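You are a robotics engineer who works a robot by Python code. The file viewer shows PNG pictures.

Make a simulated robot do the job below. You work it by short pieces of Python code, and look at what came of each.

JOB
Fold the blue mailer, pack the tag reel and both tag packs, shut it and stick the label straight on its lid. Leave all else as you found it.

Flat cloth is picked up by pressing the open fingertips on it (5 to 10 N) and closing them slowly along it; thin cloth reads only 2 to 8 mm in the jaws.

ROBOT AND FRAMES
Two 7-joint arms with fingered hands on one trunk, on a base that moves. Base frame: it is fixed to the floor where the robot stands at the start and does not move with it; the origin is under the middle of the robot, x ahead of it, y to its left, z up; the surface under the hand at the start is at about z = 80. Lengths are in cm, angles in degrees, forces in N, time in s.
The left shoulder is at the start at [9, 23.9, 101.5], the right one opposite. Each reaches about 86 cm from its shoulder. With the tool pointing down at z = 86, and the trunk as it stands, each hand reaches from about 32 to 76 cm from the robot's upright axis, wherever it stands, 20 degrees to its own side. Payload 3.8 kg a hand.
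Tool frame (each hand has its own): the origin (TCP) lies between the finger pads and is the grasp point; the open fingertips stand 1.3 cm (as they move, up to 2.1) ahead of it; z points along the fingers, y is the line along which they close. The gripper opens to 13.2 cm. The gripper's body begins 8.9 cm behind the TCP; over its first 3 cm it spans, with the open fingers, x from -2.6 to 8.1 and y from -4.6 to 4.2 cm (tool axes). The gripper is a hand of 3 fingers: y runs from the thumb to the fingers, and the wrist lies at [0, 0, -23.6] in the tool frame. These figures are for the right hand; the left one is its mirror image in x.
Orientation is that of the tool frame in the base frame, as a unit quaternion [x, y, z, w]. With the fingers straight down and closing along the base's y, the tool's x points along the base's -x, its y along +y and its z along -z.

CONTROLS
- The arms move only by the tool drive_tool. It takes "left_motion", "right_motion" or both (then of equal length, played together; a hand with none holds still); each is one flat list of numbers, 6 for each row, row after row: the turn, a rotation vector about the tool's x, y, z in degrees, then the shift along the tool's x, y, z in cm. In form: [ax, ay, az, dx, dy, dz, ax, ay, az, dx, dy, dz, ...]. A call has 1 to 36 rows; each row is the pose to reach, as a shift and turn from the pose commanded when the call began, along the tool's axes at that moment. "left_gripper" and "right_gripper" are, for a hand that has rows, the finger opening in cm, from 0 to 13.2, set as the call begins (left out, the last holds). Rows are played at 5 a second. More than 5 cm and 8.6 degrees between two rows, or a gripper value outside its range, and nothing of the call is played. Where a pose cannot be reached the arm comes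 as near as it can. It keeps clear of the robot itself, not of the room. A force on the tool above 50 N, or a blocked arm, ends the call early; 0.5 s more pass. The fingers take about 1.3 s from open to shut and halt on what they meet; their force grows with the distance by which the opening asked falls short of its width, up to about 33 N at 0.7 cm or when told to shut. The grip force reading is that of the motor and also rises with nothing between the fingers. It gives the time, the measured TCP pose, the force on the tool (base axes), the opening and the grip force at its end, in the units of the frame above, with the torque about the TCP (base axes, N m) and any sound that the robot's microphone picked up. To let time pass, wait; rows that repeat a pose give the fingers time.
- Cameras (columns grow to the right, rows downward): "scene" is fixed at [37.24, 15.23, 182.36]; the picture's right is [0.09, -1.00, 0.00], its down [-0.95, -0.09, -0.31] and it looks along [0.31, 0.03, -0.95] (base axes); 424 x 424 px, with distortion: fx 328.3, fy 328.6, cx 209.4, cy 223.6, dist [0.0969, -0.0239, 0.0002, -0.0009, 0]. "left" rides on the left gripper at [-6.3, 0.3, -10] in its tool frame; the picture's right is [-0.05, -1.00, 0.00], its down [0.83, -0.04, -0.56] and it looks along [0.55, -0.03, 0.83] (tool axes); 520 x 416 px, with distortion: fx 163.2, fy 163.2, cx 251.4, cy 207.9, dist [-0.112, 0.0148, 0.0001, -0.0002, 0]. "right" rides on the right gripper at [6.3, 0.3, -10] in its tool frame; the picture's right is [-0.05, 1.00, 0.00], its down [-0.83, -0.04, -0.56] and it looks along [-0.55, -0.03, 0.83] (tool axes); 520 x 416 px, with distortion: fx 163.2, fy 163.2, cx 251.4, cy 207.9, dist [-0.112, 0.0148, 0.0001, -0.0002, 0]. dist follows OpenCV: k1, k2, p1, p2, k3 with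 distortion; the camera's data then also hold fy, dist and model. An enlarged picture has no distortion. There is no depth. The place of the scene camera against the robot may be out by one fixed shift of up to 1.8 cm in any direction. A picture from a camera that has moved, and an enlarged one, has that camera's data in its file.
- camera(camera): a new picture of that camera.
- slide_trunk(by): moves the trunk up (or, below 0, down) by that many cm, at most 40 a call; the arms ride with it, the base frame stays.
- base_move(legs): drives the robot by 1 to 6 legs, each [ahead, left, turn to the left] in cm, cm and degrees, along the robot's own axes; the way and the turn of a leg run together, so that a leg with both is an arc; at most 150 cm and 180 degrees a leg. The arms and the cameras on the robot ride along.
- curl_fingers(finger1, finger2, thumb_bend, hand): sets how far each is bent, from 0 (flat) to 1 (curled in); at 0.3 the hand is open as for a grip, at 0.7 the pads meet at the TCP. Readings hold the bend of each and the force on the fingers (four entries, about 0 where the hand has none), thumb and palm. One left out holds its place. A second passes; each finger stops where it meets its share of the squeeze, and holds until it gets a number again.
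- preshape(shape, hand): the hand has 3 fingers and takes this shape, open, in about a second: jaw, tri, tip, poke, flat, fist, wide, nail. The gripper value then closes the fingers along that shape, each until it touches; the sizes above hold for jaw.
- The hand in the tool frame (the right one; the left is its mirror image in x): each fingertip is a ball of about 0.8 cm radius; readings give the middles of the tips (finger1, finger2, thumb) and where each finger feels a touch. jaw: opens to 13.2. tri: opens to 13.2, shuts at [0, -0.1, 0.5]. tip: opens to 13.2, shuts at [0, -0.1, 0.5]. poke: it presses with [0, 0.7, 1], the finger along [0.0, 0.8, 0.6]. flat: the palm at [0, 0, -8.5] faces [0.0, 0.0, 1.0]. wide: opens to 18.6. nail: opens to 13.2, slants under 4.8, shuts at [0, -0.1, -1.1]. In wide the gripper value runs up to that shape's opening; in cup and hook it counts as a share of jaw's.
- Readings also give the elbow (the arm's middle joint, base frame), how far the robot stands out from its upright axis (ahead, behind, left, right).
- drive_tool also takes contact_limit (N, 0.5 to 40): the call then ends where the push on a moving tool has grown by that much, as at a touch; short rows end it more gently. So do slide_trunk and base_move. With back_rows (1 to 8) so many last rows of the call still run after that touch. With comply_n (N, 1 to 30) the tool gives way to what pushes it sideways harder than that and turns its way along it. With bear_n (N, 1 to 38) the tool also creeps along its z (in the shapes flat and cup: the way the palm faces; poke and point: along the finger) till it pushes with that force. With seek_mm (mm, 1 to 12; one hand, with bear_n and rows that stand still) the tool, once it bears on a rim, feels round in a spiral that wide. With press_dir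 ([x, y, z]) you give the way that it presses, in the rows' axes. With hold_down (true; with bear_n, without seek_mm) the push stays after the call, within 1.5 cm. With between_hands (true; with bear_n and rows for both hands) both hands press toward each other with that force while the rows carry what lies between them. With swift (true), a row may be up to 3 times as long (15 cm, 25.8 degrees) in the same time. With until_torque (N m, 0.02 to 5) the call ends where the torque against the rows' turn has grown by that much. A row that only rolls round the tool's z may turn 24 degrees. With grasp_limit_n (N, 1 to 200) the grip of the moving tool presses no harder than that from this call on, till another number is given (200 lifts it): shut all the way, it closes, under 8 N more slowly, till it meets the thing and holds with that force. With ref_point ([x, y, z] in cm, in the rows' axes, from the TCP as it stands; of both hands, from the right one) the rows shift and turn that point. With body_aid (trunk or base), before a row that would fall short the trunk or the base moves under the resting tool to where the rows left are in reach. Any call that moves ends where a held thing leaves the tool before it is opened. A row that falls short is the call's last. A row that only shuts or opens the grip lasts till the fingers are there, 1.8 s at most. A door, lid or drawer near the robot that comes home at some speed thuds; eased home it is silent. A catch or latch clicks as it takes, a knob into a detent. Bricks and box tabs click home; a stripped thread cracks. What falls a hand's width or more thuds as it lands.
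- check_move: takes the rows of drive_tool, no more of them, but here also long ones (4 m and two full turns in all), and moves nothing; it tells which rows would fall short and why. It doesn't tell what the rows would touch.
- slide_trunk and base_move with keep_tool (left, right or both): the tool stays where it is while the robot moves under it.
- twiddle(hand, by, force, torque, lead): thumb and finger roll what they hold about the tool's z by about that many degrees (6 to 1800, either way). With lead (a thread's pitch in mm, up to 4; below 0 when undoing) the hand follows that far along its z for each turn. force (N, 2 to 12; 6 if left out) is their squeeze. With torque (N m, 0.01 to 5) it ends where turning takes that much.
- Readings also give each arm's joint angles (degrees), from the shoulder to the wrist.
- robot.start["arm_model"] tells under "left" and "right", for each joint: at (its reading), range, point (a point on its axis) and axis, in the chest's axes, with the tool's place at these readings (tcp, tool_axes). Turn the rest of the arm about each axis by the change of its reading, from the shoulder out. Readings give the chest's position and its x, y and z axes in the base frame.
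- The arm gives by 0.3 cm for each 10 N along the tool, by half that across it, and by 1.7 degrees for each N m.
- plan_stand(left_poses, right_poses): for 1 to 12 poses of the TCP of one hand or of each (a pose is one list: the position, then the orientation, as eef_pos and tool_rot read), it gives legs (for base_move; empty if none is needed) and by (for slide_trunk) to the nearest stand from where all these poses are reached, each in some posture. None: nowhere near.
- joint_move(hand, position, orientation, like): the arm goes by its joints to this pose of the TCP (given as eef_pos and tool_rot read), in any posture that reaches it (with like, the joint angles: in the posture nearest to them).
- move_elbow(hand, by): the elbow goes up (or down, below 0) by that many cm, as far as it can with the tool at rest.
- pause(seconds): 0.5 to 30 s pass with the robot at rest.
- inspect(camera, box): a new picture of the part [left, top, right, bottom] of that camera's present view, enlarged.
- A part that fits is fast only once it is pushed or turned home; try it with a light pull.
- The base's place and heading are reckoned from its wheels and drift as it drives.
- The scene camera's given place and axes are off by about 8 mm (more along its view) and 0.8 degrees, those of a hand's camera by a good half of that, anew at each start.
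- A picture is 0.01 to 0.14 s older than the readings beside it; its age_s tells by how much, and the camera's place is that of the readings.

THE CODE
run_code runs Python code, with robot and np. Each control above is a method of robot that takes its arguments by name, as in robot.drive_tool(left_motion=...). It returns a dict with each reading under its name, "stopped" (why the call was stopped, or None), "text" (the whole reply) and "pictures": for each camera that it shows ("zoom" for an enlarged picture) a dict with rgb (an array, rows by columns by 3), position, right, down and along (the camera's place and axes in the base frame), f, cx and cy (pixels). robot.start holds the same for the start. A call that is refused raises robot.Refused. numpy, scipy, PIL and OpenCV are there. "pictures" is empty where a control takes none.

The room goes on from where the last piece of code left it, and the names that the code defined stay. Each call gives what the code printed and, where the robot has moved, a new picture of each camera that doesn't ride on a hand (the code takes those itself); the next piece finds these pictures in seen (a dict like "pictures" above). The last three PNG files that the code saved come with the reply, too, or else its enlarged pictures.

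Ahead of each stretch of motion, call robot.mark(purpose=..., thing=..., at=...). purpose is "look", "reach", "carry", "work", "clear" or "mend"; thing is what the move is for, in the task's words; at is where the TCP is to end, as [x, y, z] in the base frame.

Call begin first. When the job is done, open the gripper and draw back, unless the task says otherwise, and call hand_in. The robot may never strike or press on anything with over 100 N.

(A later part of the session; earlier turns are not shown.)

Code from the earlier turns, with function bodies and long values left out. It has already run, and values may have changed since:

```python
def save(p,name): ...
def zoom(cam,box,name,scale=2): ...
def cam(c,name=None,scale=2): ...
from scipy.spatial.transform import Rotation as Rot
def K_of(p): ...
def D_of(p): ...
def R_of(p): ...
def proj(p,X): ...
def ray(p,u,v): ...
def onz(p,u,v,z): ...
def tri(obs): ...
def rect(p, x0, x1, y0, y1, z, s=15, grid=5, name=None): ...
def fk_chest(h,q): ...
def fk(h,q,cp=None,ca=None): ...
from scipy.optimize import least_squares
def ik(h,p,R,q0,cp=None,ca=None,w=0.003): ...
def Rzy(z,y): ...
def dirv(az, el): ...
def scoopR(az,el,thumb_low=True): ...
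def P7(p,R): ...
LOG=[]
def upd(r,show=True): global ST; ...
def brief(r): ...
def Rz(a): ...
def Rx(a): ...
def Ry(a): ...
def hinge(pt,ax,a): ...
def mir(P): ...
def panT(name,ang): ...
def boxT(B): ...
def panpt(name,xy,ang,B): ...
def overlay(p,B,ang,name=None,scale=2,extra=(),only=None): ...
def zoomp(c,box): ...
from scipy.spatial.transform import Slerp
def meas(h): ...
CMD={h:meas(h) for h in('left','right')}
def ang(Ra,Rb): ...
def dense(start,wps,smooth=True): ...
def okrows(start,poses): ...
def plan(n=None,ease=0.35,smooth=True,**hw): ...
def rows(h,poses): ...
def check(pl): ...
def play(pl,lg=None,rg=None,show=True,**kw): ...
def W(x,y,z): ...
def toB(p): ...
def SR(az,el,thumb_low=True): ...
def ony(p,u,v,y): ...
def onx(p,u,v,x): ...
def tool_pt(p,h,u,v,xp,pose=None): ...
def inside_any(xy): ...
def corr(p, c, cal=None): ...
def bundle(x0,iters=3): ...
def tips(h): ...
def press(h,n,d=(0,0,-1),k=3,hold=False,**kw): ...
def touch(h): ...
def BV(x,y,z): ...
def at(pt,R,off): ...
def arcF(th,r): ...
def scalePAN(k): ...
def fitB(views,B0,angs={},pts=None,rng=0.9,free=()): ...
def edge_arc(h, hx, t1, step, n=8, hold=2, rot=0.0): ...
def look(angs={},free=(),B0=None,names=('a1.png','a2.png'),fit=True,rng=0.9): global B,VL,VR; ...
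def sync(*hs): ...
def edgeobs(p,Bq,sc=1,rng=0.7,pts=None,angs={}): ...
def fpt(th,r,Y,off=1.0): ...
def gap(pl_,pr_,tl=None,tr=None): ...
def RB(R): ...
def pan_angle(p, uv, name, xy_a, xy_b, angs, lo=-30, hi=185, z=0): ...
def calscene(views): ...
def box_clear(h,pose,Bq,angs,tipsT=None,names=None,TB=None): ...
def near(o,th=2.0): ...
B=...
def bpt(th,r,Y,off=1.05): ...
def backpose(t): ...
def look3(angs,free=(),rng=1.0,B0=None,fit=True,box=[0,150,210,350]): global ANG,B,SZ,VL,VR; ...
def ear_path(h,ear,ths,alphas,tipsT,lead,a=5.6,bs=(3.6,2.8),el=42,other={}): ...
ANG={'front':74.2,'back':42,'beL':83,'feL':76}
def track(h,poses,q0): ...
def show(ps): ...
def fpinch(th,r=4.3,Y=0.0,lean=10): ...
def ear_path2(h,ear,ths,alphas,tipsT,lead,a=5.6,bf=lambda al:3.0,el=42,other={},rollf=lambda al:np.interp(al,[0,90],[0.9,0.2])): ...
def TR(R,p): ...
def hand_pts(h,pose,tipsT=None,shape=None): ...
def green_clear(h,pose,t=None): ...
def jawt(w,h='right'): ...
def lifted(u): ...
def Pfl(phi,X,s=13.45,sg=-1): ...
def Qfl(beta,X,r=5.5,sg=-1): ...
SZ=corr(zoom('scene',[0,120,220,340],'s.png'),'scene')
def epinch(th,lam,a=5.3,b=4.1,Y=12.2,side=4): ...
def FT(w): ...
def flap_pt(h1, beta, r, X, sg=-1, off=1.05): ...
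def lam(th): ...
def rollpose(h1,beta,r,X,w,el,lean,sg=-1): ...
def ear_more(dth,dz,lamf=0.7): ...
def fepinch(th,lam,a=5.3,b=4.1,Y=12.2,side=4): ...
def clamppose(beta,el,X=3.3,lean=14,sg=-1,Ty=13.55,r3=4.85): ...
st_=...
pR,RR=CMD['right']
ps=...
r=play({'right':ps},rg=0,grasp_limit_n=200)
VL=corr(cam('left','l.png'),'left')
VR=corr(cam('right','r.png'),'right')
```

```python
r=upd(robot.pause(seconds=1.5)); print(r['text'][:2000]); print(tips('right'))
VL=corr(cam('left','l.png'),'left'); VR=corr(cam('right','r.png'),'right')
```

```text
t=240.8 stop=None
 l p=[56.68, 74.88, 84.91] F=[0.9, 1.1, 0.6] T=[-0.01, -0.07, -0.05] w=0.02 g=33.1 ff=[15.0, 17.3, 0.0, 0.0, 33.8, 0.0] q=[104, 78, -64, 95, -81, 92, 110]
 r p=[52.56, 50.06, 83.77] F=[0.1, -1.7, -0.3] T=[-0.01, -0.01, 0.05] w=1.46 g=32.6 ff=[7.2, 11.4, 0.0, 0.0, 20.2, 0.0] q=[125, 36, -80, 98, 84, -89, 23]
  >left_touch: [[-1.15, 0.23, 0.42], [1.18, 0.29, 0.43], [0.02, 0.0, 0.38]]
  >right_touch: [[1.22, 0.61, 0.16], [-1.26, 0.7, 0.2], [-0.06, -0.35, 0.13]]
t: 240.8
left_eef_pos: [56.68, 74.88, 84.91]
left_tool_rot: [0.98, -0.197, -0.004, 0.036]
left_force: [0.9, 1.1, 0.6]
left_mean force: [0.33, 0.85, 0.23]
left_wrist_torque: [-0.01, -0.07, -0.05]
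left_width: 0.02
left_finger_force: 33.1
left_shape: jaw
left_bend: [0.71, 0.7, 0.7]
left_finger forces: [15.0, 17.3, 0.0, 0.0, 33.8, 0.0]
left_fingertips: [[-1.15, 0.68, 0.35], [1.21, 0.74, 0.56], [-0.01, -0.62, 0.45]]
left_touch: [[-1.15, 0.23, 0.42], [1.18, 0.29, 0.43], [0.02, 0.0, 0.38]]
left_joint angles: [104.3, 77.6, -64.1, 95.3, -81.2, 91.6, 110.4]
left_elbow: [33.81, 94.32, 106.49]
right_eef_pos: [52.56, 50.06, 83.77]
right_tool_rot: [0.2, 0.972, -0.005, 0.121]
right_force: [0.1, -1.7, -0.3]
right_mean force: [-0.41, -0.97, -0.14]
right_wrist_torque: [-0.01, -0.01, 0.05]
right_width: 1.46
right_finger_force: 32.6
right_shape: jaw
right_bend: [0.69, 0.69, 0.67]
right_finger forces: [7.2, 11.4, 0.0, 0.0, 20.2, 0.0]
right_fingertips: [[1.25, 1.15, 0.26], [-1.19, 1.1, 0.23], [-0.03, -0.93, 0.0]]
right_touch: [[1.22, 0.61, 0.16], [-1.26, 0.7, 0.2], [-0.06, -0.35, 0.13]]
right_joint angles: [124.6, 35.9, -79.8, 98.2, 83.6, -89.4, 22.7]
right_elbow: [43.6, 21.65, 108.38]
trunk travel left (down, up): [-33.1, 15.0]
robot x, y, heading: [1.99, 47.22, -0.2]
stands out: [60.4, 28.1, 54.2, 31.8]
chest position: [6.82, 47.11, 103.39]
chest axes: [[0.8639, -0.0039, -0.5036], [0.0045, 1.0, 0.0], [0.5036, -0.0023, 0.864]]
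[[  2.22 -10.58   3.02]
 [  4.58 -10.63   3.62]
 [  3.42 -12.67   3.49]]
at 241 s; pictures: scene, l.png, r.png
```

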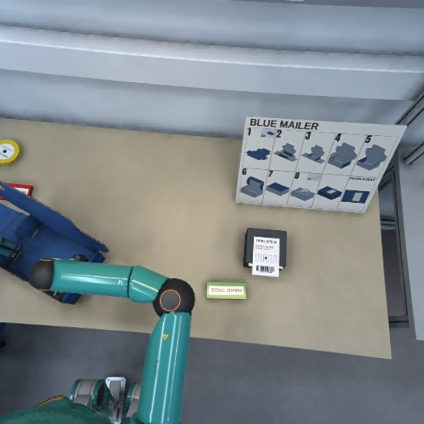

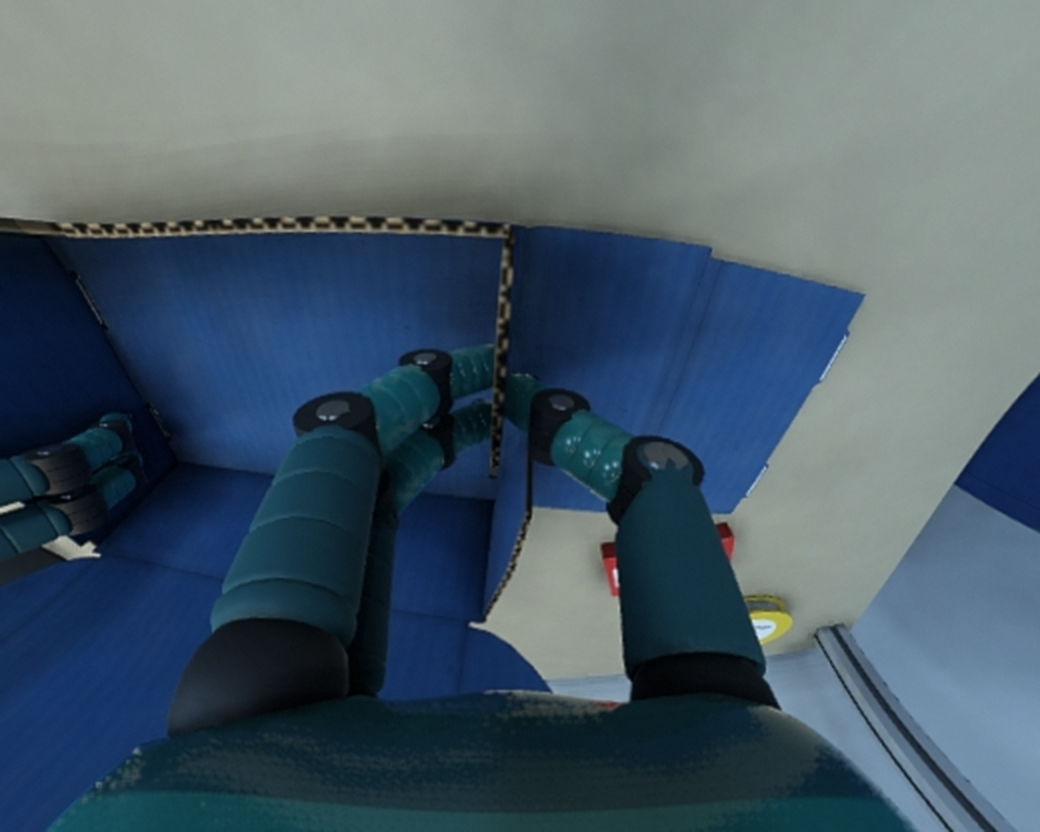

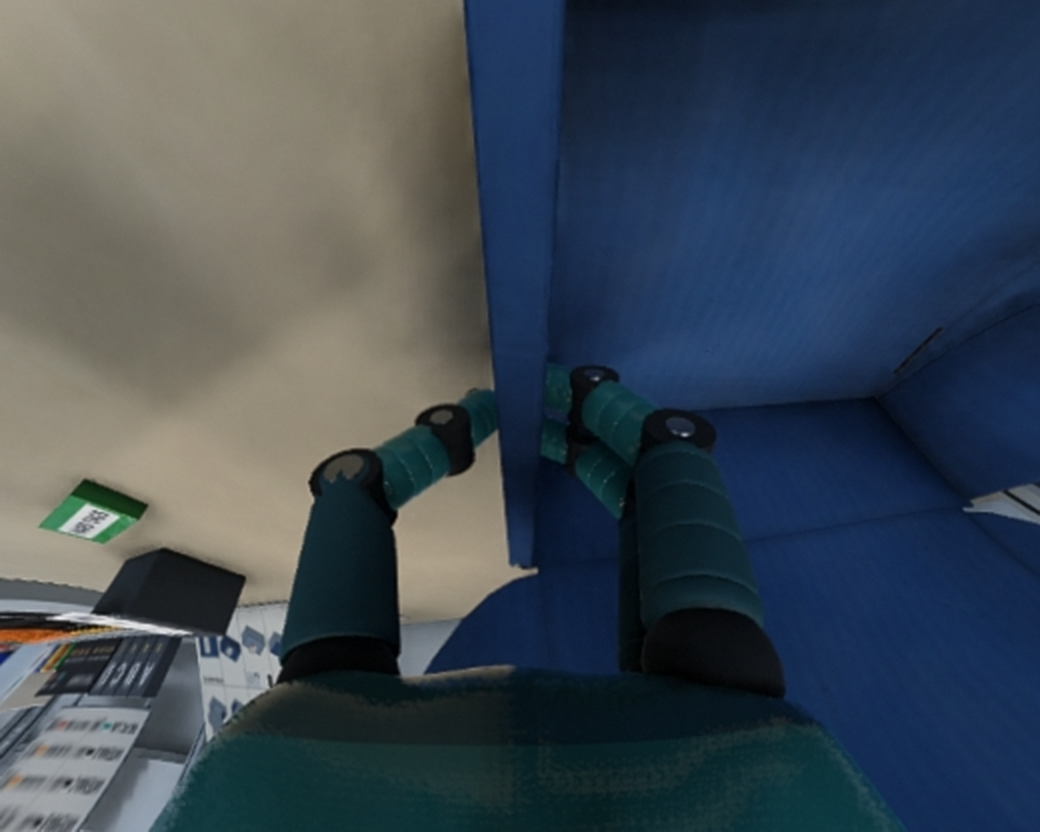

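```python
look3(dict(ANG,rollR=90,inR=90),free=('back','front'),rng=0.6)
ZL=corr(zoom('left',[25,125,75,175],'z1.png'),'left'); overlay(ZL,B,ANG,'z2.png'); ZL2=corr(zoom('left',[60,185,110,235],'z3.png'),'left')
```

```text
fit [7, 11, 0] [ 54.85  63.41  80.25 -23.  ] {'front': 89.6, 'back': 84.2, 'beL': 82.0, 'feL': 89.0, 'beR': 90.0, 'feR': 91.0, 'outR': 90.0, 'rollR': 90.0, 'inR': 90.0} rms 0.034
at 241 s; pictures: z1.png, z2.png, z3.png
```

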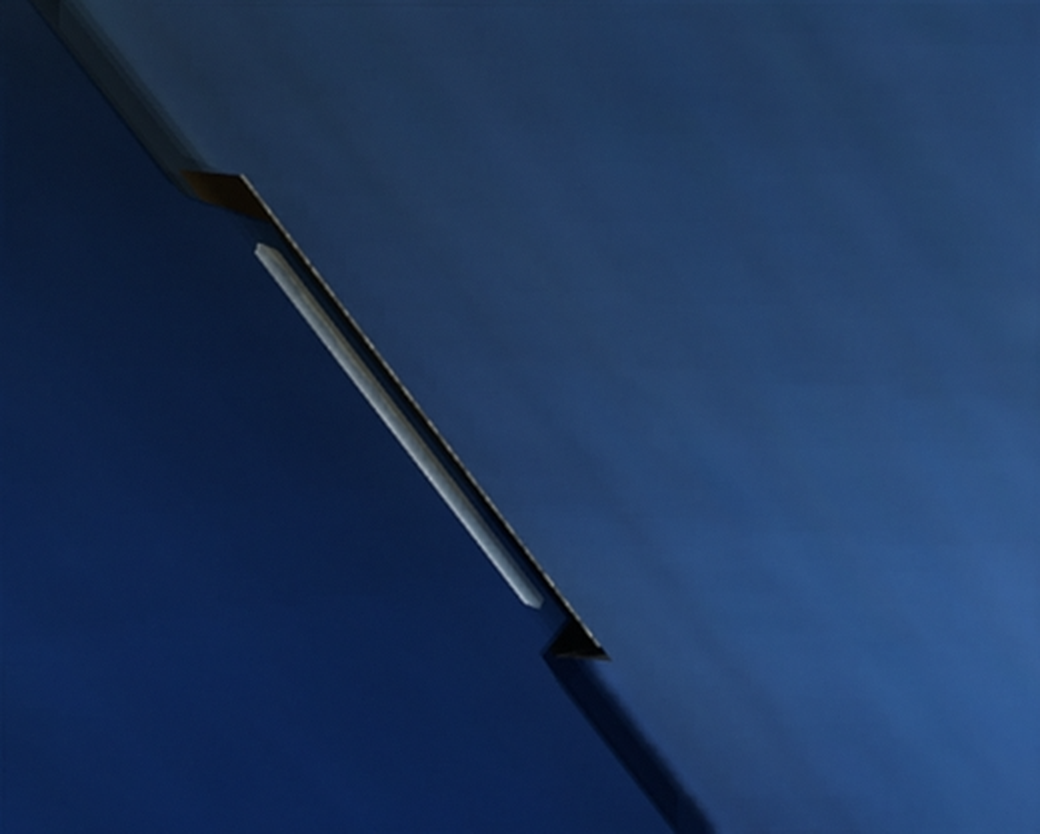

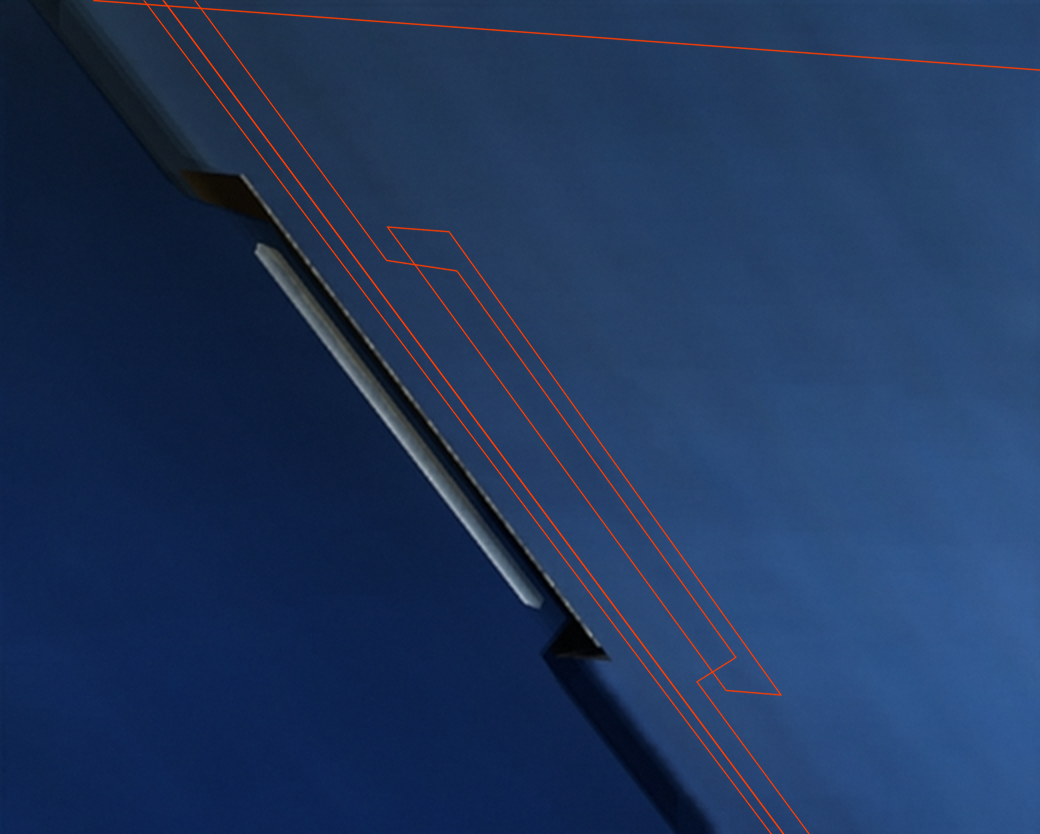

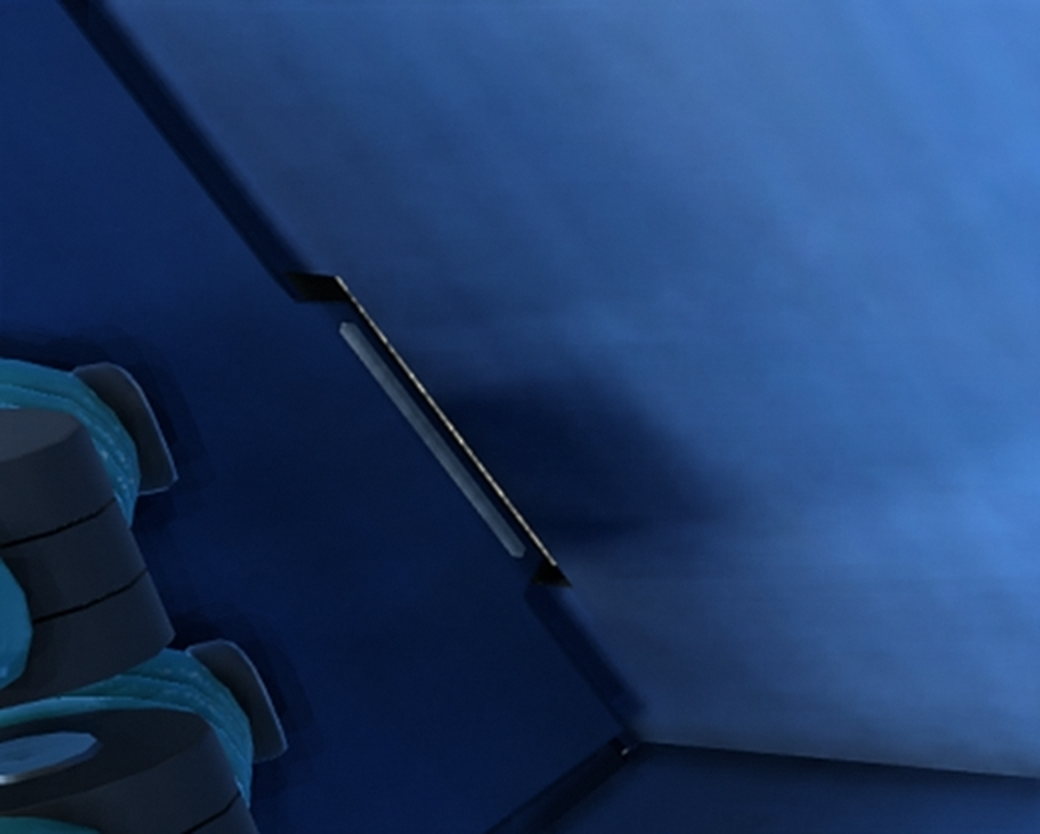

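```python
B=np.array([54.25,62.38,80.25,-23.6])
robot.mark(purpose='work',thing='right inner wall of the blue mailer (press its tabs into the slots)',at=[float(v) for v in CMD['right'][0]+[0,0,-0.5]])
r=press('right',20,k=5)
print(r['text'][:1800]); print(tips('right'))
ZL=corr(zoom('left',[25,125,75,175],'z1.png'),'left'); ZL2=corr(zoom('left',[60,185,110,235],'z3.png'),'left'); VR=corr(cam('right','r.png'),'right')
```

```text
t=242.0 stop=None
 l p=[56.68, 74.7, 84.8] F=[1.6, 1.1, -0.5] T=[0.03, -0.11, -0.07] w=0.02 g=33.0 ff=[14.5, 17.5, 0.1, 0.1, 33.7, 0.1] q=[104, 78, -64, 95, -81, 92, 110]
 r p=[52.55, 50.07, 83.44] F=[-1.0, -4.1, 19.4] T=[-0.01, -0.01, 0.05] w=1.4 g=32.7 ff=[12.4, 15.8, 0.0, 0.0, 32.7, 0.0] q=[124, 36, -80, 99, 82, -89, 23]
  >left_touch: [[-1.12, 0.11, 0.41], [1.15, 0.2, 0.4], [0.01, -0.01, 0.44]]
  >right_touch: [[1.01, 0.6, 0.19], [-1.2, 0.6, 0.32], [-0.01, -0.44, 0.07]]
t: 242.0
left_eef_pos: [56.68, 74.7, 84.8]
left_tool_rot: [0.98, -0.197, -0.004, 0.035]
left_force: [1.6, 1.1, -0.5]
left_mean force: [1.17, 1.37, -0.2]
left_wrist_torque: [0.03, -0.11, -0.07]
left_width: 0.02
left_finger_force: 33.0
left_shape: jaw
left_bend: [0.71, 0.7, 0.7]
left_finger forces: [14.5, 17.5, 0.1, 0.1, 33.7, 0.1]
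left_fingertips: [[-1.15, 0.68, 0.35], [1.21, 0.74, 0.56], [-0.01, -0.62, 0.45]]
left_touch: [[-1.12, 0.11, 0.41], [1.15, 0.2, 0.4], [0.01, -0.01, 0.44]]
left_joint angles: [104.2, 77.5, -64.2, 95.3, -81.3, 91.6, 110.4]
left_elbow: [33.81, 94.32, 106.49]
right_eef_pos: [52.55, 50.07, 83.44]
right_tool_rot: [0.2, 0.972, -0.003, 0.126]
right_force: [-1.0, -4.1, 19.4]
right_mean force: [-1.25, -3.1, 12.97]
right_wrist_torque: [-0.01, -0.01, 0.05]
right_width: 1.4
right_finger_force: 32.7
right_shape: jaw
right_bend: [0.7, 0.69, 0.67]
right_finger forces: [12.4, 15.8, 0.0, 0.0, 32.7, 0.0]
right_fingertips: [[1.17, 1.08, 0.21], [-1.19, 1.1, 0.23], [-0.03, -0.93, 0.0]]
right_touch: [[1.01, 0.6, 0.19], [-1.2, 0.6, 0.32], [-0.01, -0.44, 0.07]]
right_joint angles: [124.0, 35.9, -79.9, 98.6, 82.4, -89.0, 23.1]
right_elbow: [43.49, 21.93, 108.03]
right joints allow a turn about the tool's z of: [150.0, -190.0]
trunk travel left (down, up): [-33.1, 15.0]
robot x, y, heading: [1.99, 47.21, -0.2]
stands out: [60.3, 28.1, 54.1, 31.9]
chest position: [6.75, 47.16, 103.4]
chest axes: [[0.8645, -0.0038, -0.5026], [0.0046, 1.0, 0.0003], [0.5025, -0.0026, 0.8645]]
[[  2.28 -10.87   2.75]
 [  4.57 -10.85   3.31]
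 [  3.41 -12.89   3.16]]
at 242 s; pictures: scene, z1.png, z3.png, r.png
```

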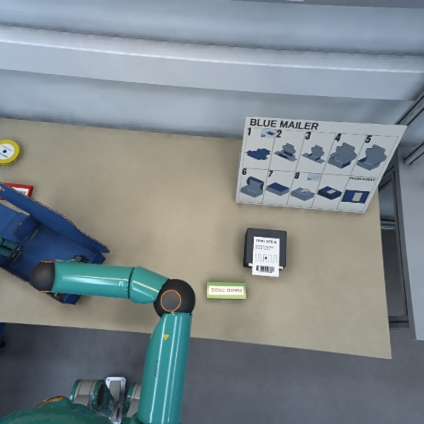

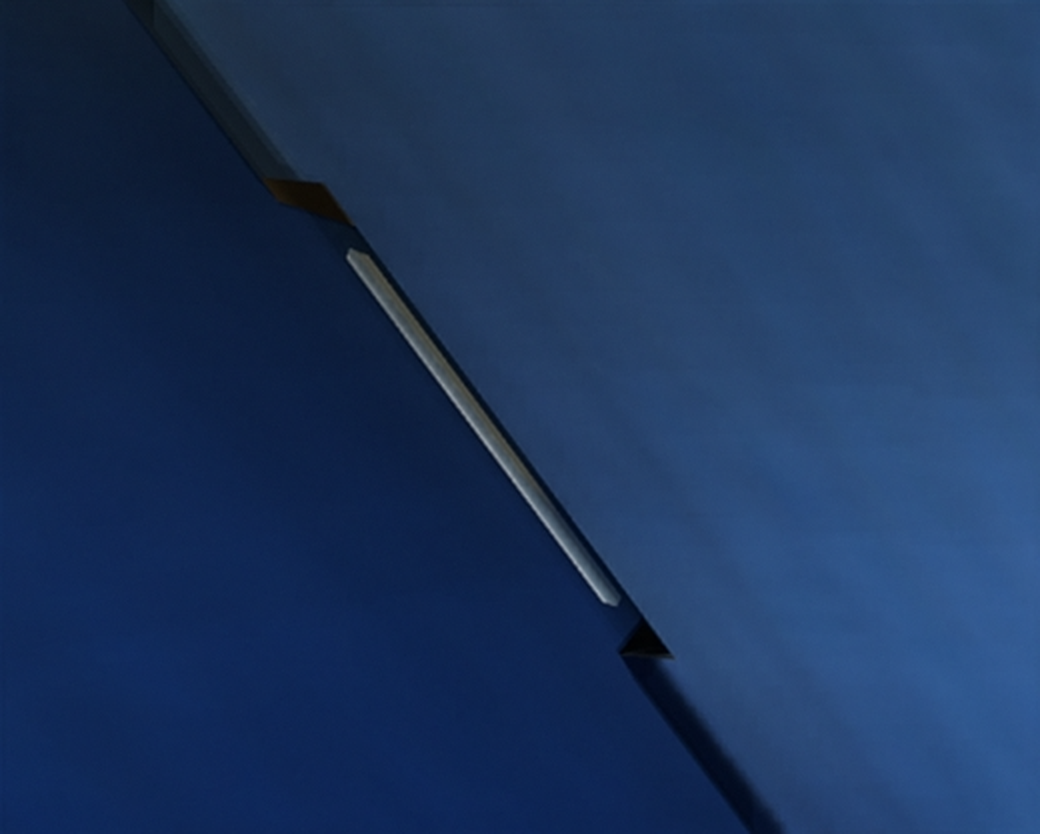

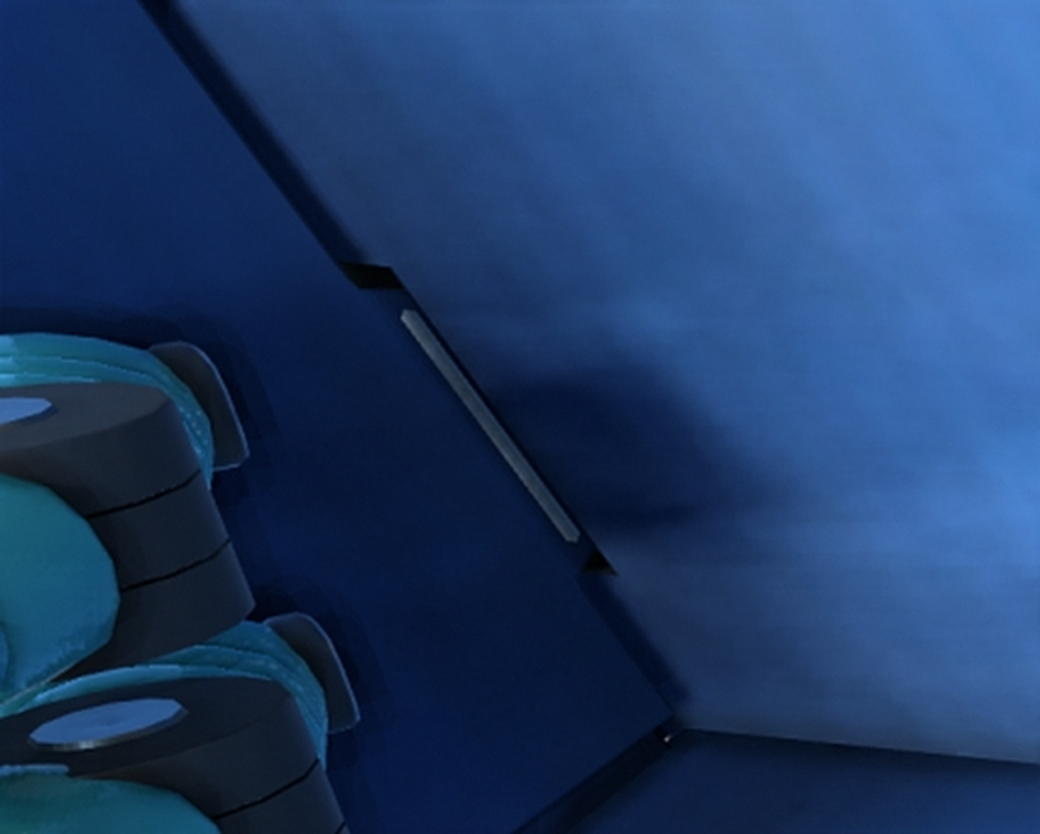

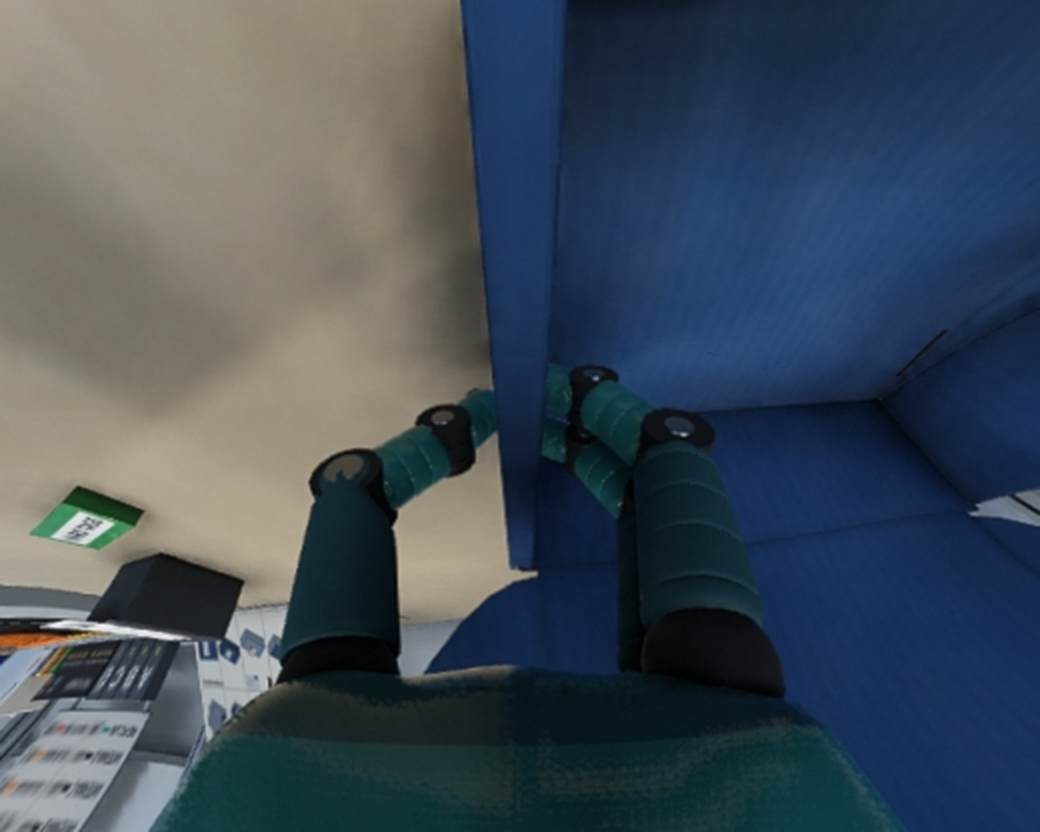

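```python
pR,RR=CMD['right']
r=play({'right':[(pR+np.array([0,0,0.0]),RR),(pR+np.array([0,0,0.3]),RR),(pR+np.array([0,0,0.6]),RR)]},rg=2.2)
print(tips('right')); sync('right')
ZL=corr(zoom('left',[25,125,75,175],'z1.png'),'left'); ZL2=corr(zoom('left',[60,185,110,235],'z3.png'),'left'); VR=corr(cam('right','r.png'),'right')
```

```text
t=244.5 stop=None
 l p=[56.73, 74.84, 84.86] F=[0.1, 0.4, -0.1] T=[0.01, -0.05, -0.05] w=0.02 g=32.3 ff=[16.4, 16.5, 0.0, 0.0, 33.1, 0.1] q=[104, 78, -64, 95, -81, 92, 111]
 r p=[52.52, 50.1, 82.94] F=[-0.5, -0.4, -0.1] T=[0.01, 0.02, 0.04] w=2.23 g=0.1 ff=[0.0, 0.0, 0.1, 0.1, 0.0, 0.0] q=[124, 36, -80, 98, 82, -89, 23]
  >left_touch: [[-1.11, 0.22, 0.4], [1.23, 0.4, 0.42], [0.01, 0.04, 0.49]]
   right err [-0.03  0.03 -1.1 ] 0.5
[[  2.27 -10.08   1.94]
 [  4.54 -10.15   2.57]
 [  3.48 -13.8    2.2 ]]
at 245 s; pictures: scene, z1.png, z3.png, r.png
```

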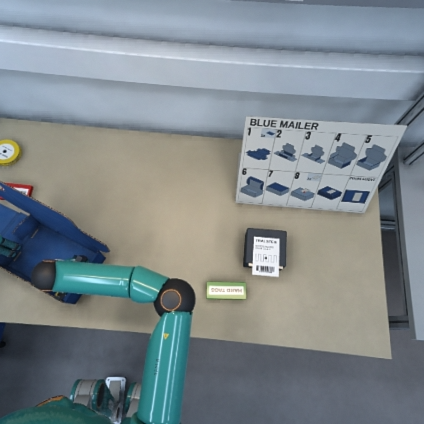

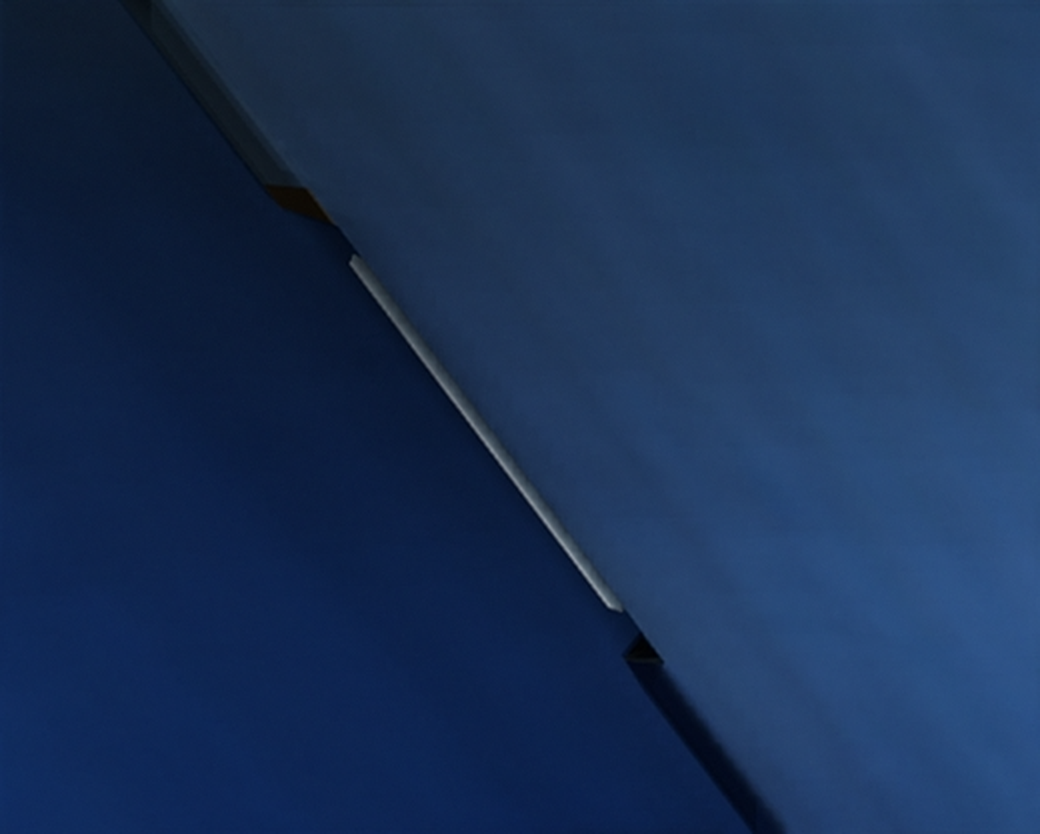

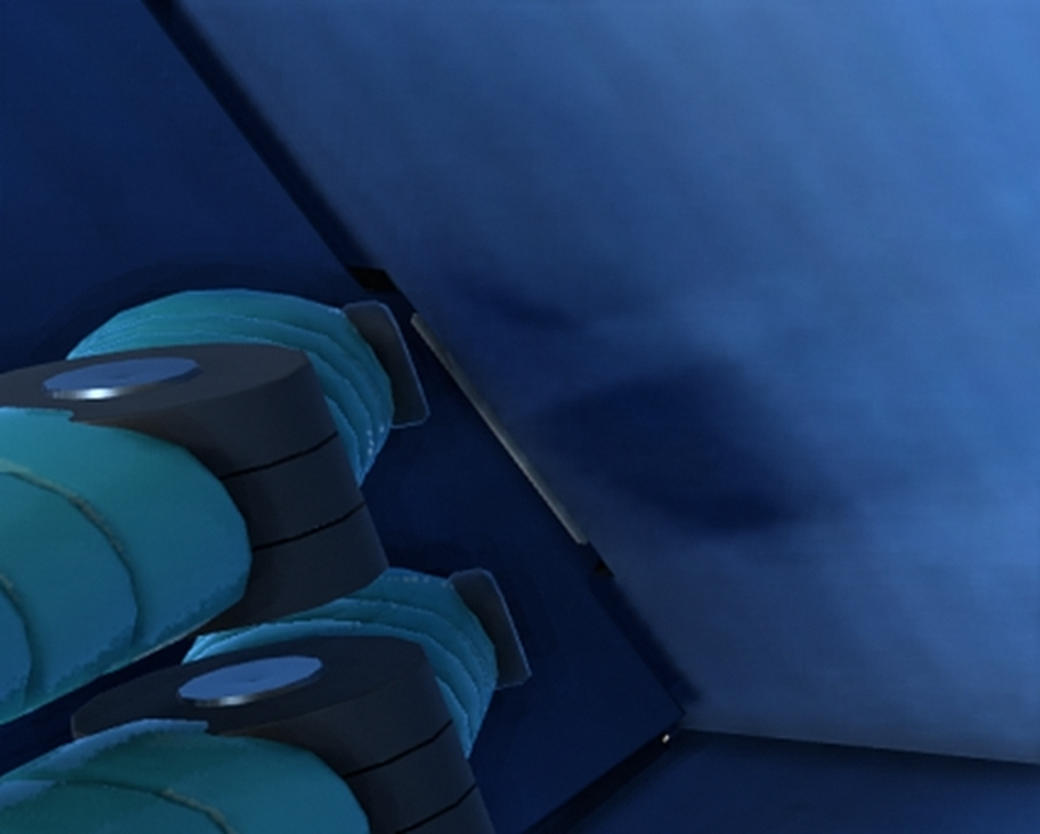

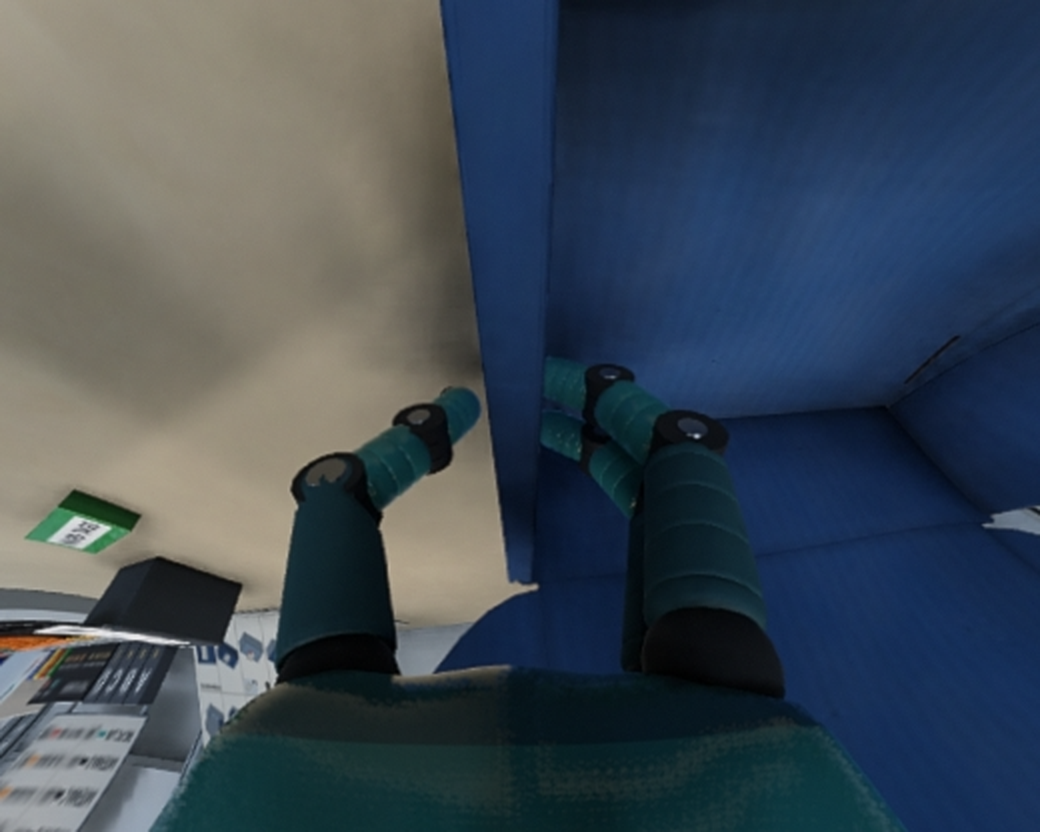

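```python
print([ (l['t'],[x for x in l['text'].split('\n') if 'sound' in x.lower() or 'click' in x.lower()]) for l in LOG[-8:]])
look3(dict(ANG,rollR=90,inR=90,back=85),free=('back','front'),rng=0.9,B0=[54.3,62.35,80.25,-23.5])
for u,v in((442,2),(558,2),(484,400),(546,350),(510,580),(533,582)): print(toB(onz(VR,u/2,v/2,80.25+7.5)))
```

```text
[(232.0, []), (233.9, []), (235.6, []), (237.9, []), (239.3, []), (240.8, []), (242.0, []), (244.5, [])]
fit [20, 24, 2] [ 53.87  62.69  80.25 -24.51] {'front': 89.6, 'back': 80.5, 'beL': 82.0, 'feL': 89.0, 'beR': 90.0, 'feR': 91.0, 'outR': 90.0, 'rollR': 90.0, 'inR': 90.0} rms 0.072
[ -5.5  -12.34   7.5 ]
[ -5.48 -11.48   7.5 ]
[ -1.37 -12.3    7.5 ]
[ -2.25 -11.41   7.5 ]
[  8.18 -12.02   7.5 ]
[  8.66 -11.13   7.5 ]
at 245 s; pictures: a1.png, a2.png, a3.png
```

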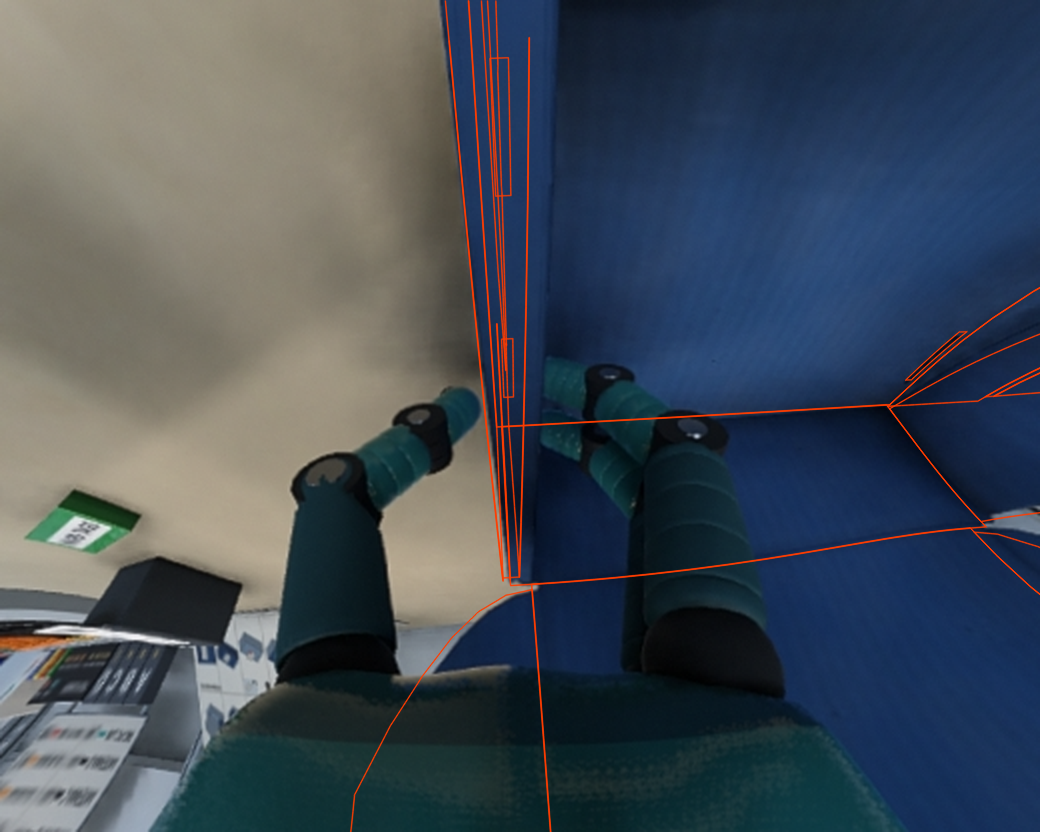

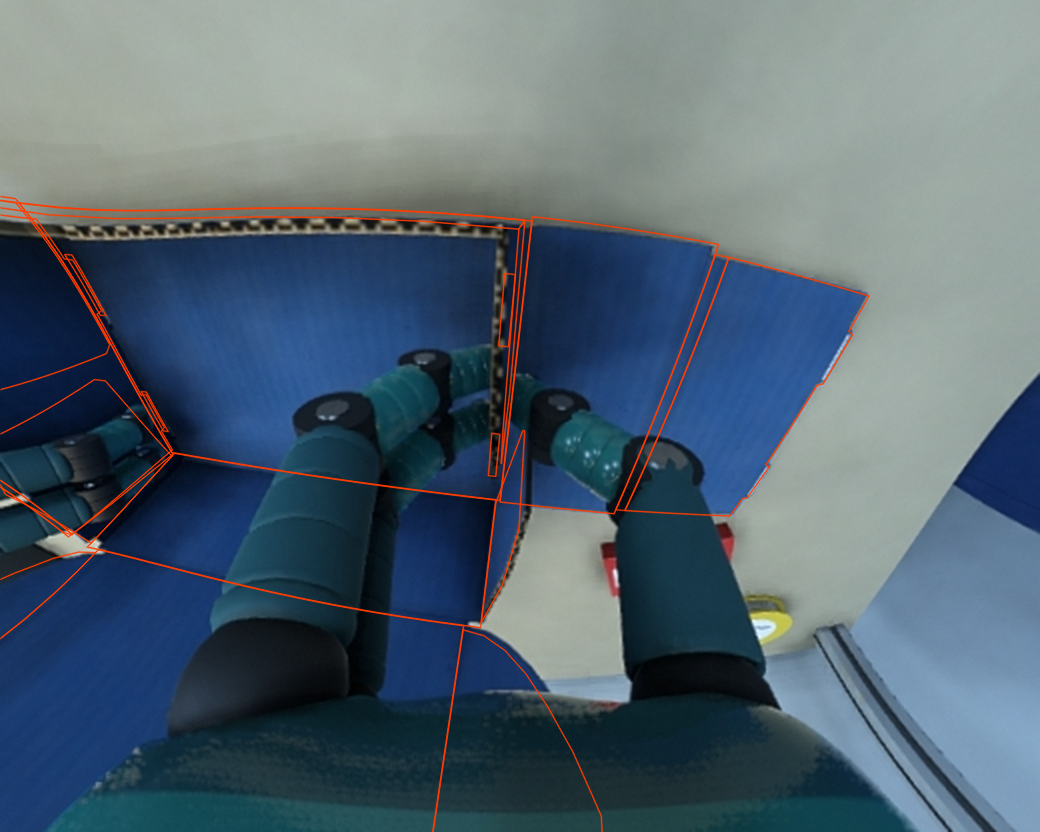

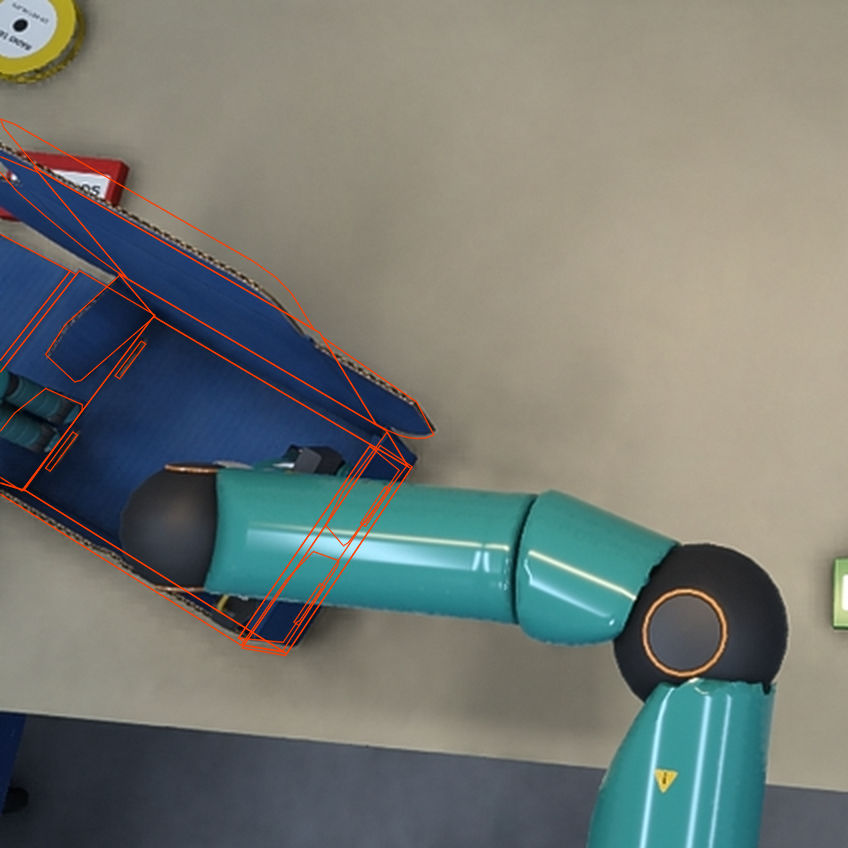

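```python
def fitpts(obs,B0,angs,free=()):
    # obs: (picture,u2x,v2x,panel,(x,y[,z]))
    def un(x):
        a=dict(angs); a.update({k:x[3+i] for i,k in enumerate(free)}); return np.array([x[0],x[1],80.25,x[2]]),a
    def f(x):
        Bq,a=un(x); res=[]
        for p,u,v,k,xy in obs:
            X=panpt(k,xy,a,Bq); d=ray(p,u/2,v/2); d=d/np.linalg.norm(d); e=X-p['position']; res+=list(e-d*(e@d))
        return np.array(res)
    s=least_squares(f,np.r_[B0[0],B0[1],B0[3],[angs[k] for k in free]],loss='soft_l1',f_scale=0.15); Bq,a=un(s.x)
    print('ptfit',Bq,{k:round(float(a[k]),1) for k in free},np.linalg.norm(s.fun.reshape(-1,3),axis=1).round(2)); return Bq,a
B,ANG=fitpts([(VL,866,295,'inL',(-7.319,27.76)),(VL,731,515,'inL',(7.319,27.76)),(VL,711,248,'outL',(-8.03,19.85)),(VL,503,226,'front',(-15.31,12.05,-0.12)),(SZ,435,432,'dustR',(27.81,-17.67)),(VL,477,625,'back',(15.41,11.7)),(VR,990,520,'back',(15.41,11.7)),(VR,535,585,'back',(15.41,-11.3))],[54.3,62.35,80.25,-23.5],dict(ANG,back=85,front=89.6),free=('back',))
for u,v in((442,2),(558,2),(484,400),(546,350),(510,580),(533,582)): print(toB(onz(VR,u/2,v/2,80.25+7.5)))
print(tips('right'))
```

```text
ptfit [ 54.22  62.45  80.25 -23.71] {'back': 87.4} [0.05 0.12 0.08 0.17 2.29 0.2  0.24 0.22]
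[ -6.08 -12.19   7.5 ]
[ -6.05 -11.33   7.5 ]
[ -1.95 -12.21   7.5 ]
[ -2.81 -11.3    7.5 ]
[  7.61 -12.06   7.5 ]
[  8.09 -11.17   7.5 ]
[[  2.35 -10.14   1.94]
 [  4.62 -10.19   2.57]
 [  3.57 -13.84   2.2 ]]
at 245 s; pictures: none, as the robot has not moved
```

```python
Rt=RB(Ry(-2))@SR(90,86); F22=FT(2.2)
pR,RR=CMD['right']; sl_=Slerp([0,1],Rot.from_matrix([RR,Rt]))
way=[at(W(2.3,-10.05,5.6),sl_(0.5).as_matrix(),F22),at(W(1.0,-10.15,8.5),Rt,F22),at(W(0.6,-11.1,9.1),Rt,F22),at(W(0.5,-11.55,8.6),Rt,F22)]
pl=plan(right=way,n=8,ease=0.4); check(pl)
robot.mark(purpose='work',thing='top of the right side wall of the blue mailer (press the tabs home)',at=[float(v) for v in way[-1][0]])
r=play(pl); print(tips('right'))
r=press('right',22,k=4); print(r['text'][:1500]); print(tips('right'))
ZL=corr(zoom('left',[25,125,75,175],'z1.png'),'left'); ZL2=corr(zoom('left',[60,185,110,235],'z3.png'),'left'); VR=corr(cam('right','r.png'),'right')
```

```text
check: 8 rows; every row is in reach
right fingertips at the last pose, as now bent (base frame): [[48.9, 52.0, 88.8], [51.1, 51.0, 88.9], [48.5, 48.1, 88.7]]
t=246.5 stop=None
 l p=[56.73, 74.84, 84.85] F=[-0.4, -0.3, 0.8] T=[0.0, -0.02, 0.0] w=0.02 g=33.1 ff=[16.6, 16.4, 0.0, 0.0, 33.0, 0.0] q=[104, 78, -64, 95, -81, 92, 111]
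 r p=[49.31, 49.96, 89.11] F=[0.9, 0.4, -0.4] T=[-0.02, -0.02, -0.02] w=2.27 g=0.1 ff=[0.0, 0.0, 0.0, 0.0, 0.1, 0.0] q=[125, 40, -71, 98, 96, -93, 20]
  >left_touch: [[-1.19, 0.32, 0.42], [1.16, 0.27, 0.45], [0.01, -0.06, 0.39]]
   right err [ 0.09  0.09 -0.1 ] 0.3
[[ -0.62 -11.49   8.4 ]
 [  1.69 -11.6    8.54]
 [  0.59 -15.25   8.31]]
t=247.8 stop=None
 l p=[56.64, 74.73, 84.8] F=[-0.4, -1.1, 0.5] T=[0.02, -0.05, 0.02] w=0.02 g=32.8 ff=[16.6, 15.0, 0.0, 0.0, 31.3, 0.0] q=[104, 78, -64, 95, -81, 92, 111]
 r p=[49.41, 50.11, 88.57] F=[-0.5, 1.2, 19.0] T=[0.26, -0.1, 0.02] w=2.32 g=0.1 ff=[10.0, 7.8, 0.0, 0.0, 0.0, 0.0] q=[124, 40, -71, 99, 95, -92, 20]
  >left_touch: [[-1.23, 0.25, 0.42], [1.09, 0.26, 0.33], [0.09, -0.04, 0.44]]
  >right_touch: [[1.23, 1.5, 1.12], [-1.15, 1.36, 1.03], -]
  >heard: click, click
t: 247.8
left_eef_pos: [56.64, 74.73, 84.8]
left_tool_rot: [0.98, -0.196, -0.004, 0.036]
left_force: [-0.4, -1.1, 0.5]
left_mean force: [0.28, -0.1, 0.01]
left_wrist_torque: [0.02, -0.05, 0.02]
left_width: 0.02
left_finger_force: 32.8
left_shape: jaw
left_bend: [0.7, 0.7, 0.7]
left_finger forces: [16.6, 15.0, 0.0, 0.0, 31.3, 0.0]
left_fingertips: [[-1.23, 0.77, 0.41], [1.18, 0.63, 0.45], [-0.01, -0.62, 0.45]]
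left_touch: [[-1.23, 0.25, 0.42], [1.09, 0.26, 0.33], [0.09, -0.04, 0.44]]
left_joint angles: [104.3, 77.5, -64.2, 95.3, -81.3, 91.6, 110.7]
left_elbow: [33.81, 94.32, 106.49]
right_eef_pos: [49.41, 50.11, 88.57]
right_tool_rot: [0.206, 0.978, 0.036, 0.028]
right_force: [-0.5, 1.2, 19.0]
right_mean force: [0.76, 0.96, 12.45]
right_wrist_torque: [0.26, -0.1, 0.02]
right_width: 2.32
right_finger_force: 0.1
right_shape: jaw
right_bend: [0.65, 0.65, 0.63]
right_finger forces: [10.0, 7.8, 0.0, 0.0, 0.0, 0.0]
right_fingertips: [[1.13, 1.83, 0.4], [-1.21, 1.75, 0.43], [-0.03, -1.87, 0.43]]
right_touch: [[1.23, 1.5, 1.12], [-1.15, 1.36, 1.03], -]
right_joint angles: [123.7, 40.3, -70.6, 99.1, 95.1, -91.6, 20.2]
right_elbow: [43.15, 19.28, 108.78]
right joints allow a turn about the tool's z of: [150.0, -190.0]
trunk travel left (down, up): [-33.5, 14.7]
robot x, y, heading: [1.99, 47.22, -0.2]
stands out: [60.3, 28.1, 54.1, 33.1]
chest position: [6.85, 47.22, 103.46]
chest axes: [[0.8645, -0.0039, -0.5027], [0.0046, 1.0, 0.0001], [0.5027, -0.0024, 0.8645]]
heard: click, click
[[ -0.55 -11.38   8.03]
 [  1.79 -11.46   8.08]
 [  0.61 -15.06   7.74]]
at 248 s; pictures: scene, z1.png, z3.png, r.png
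```

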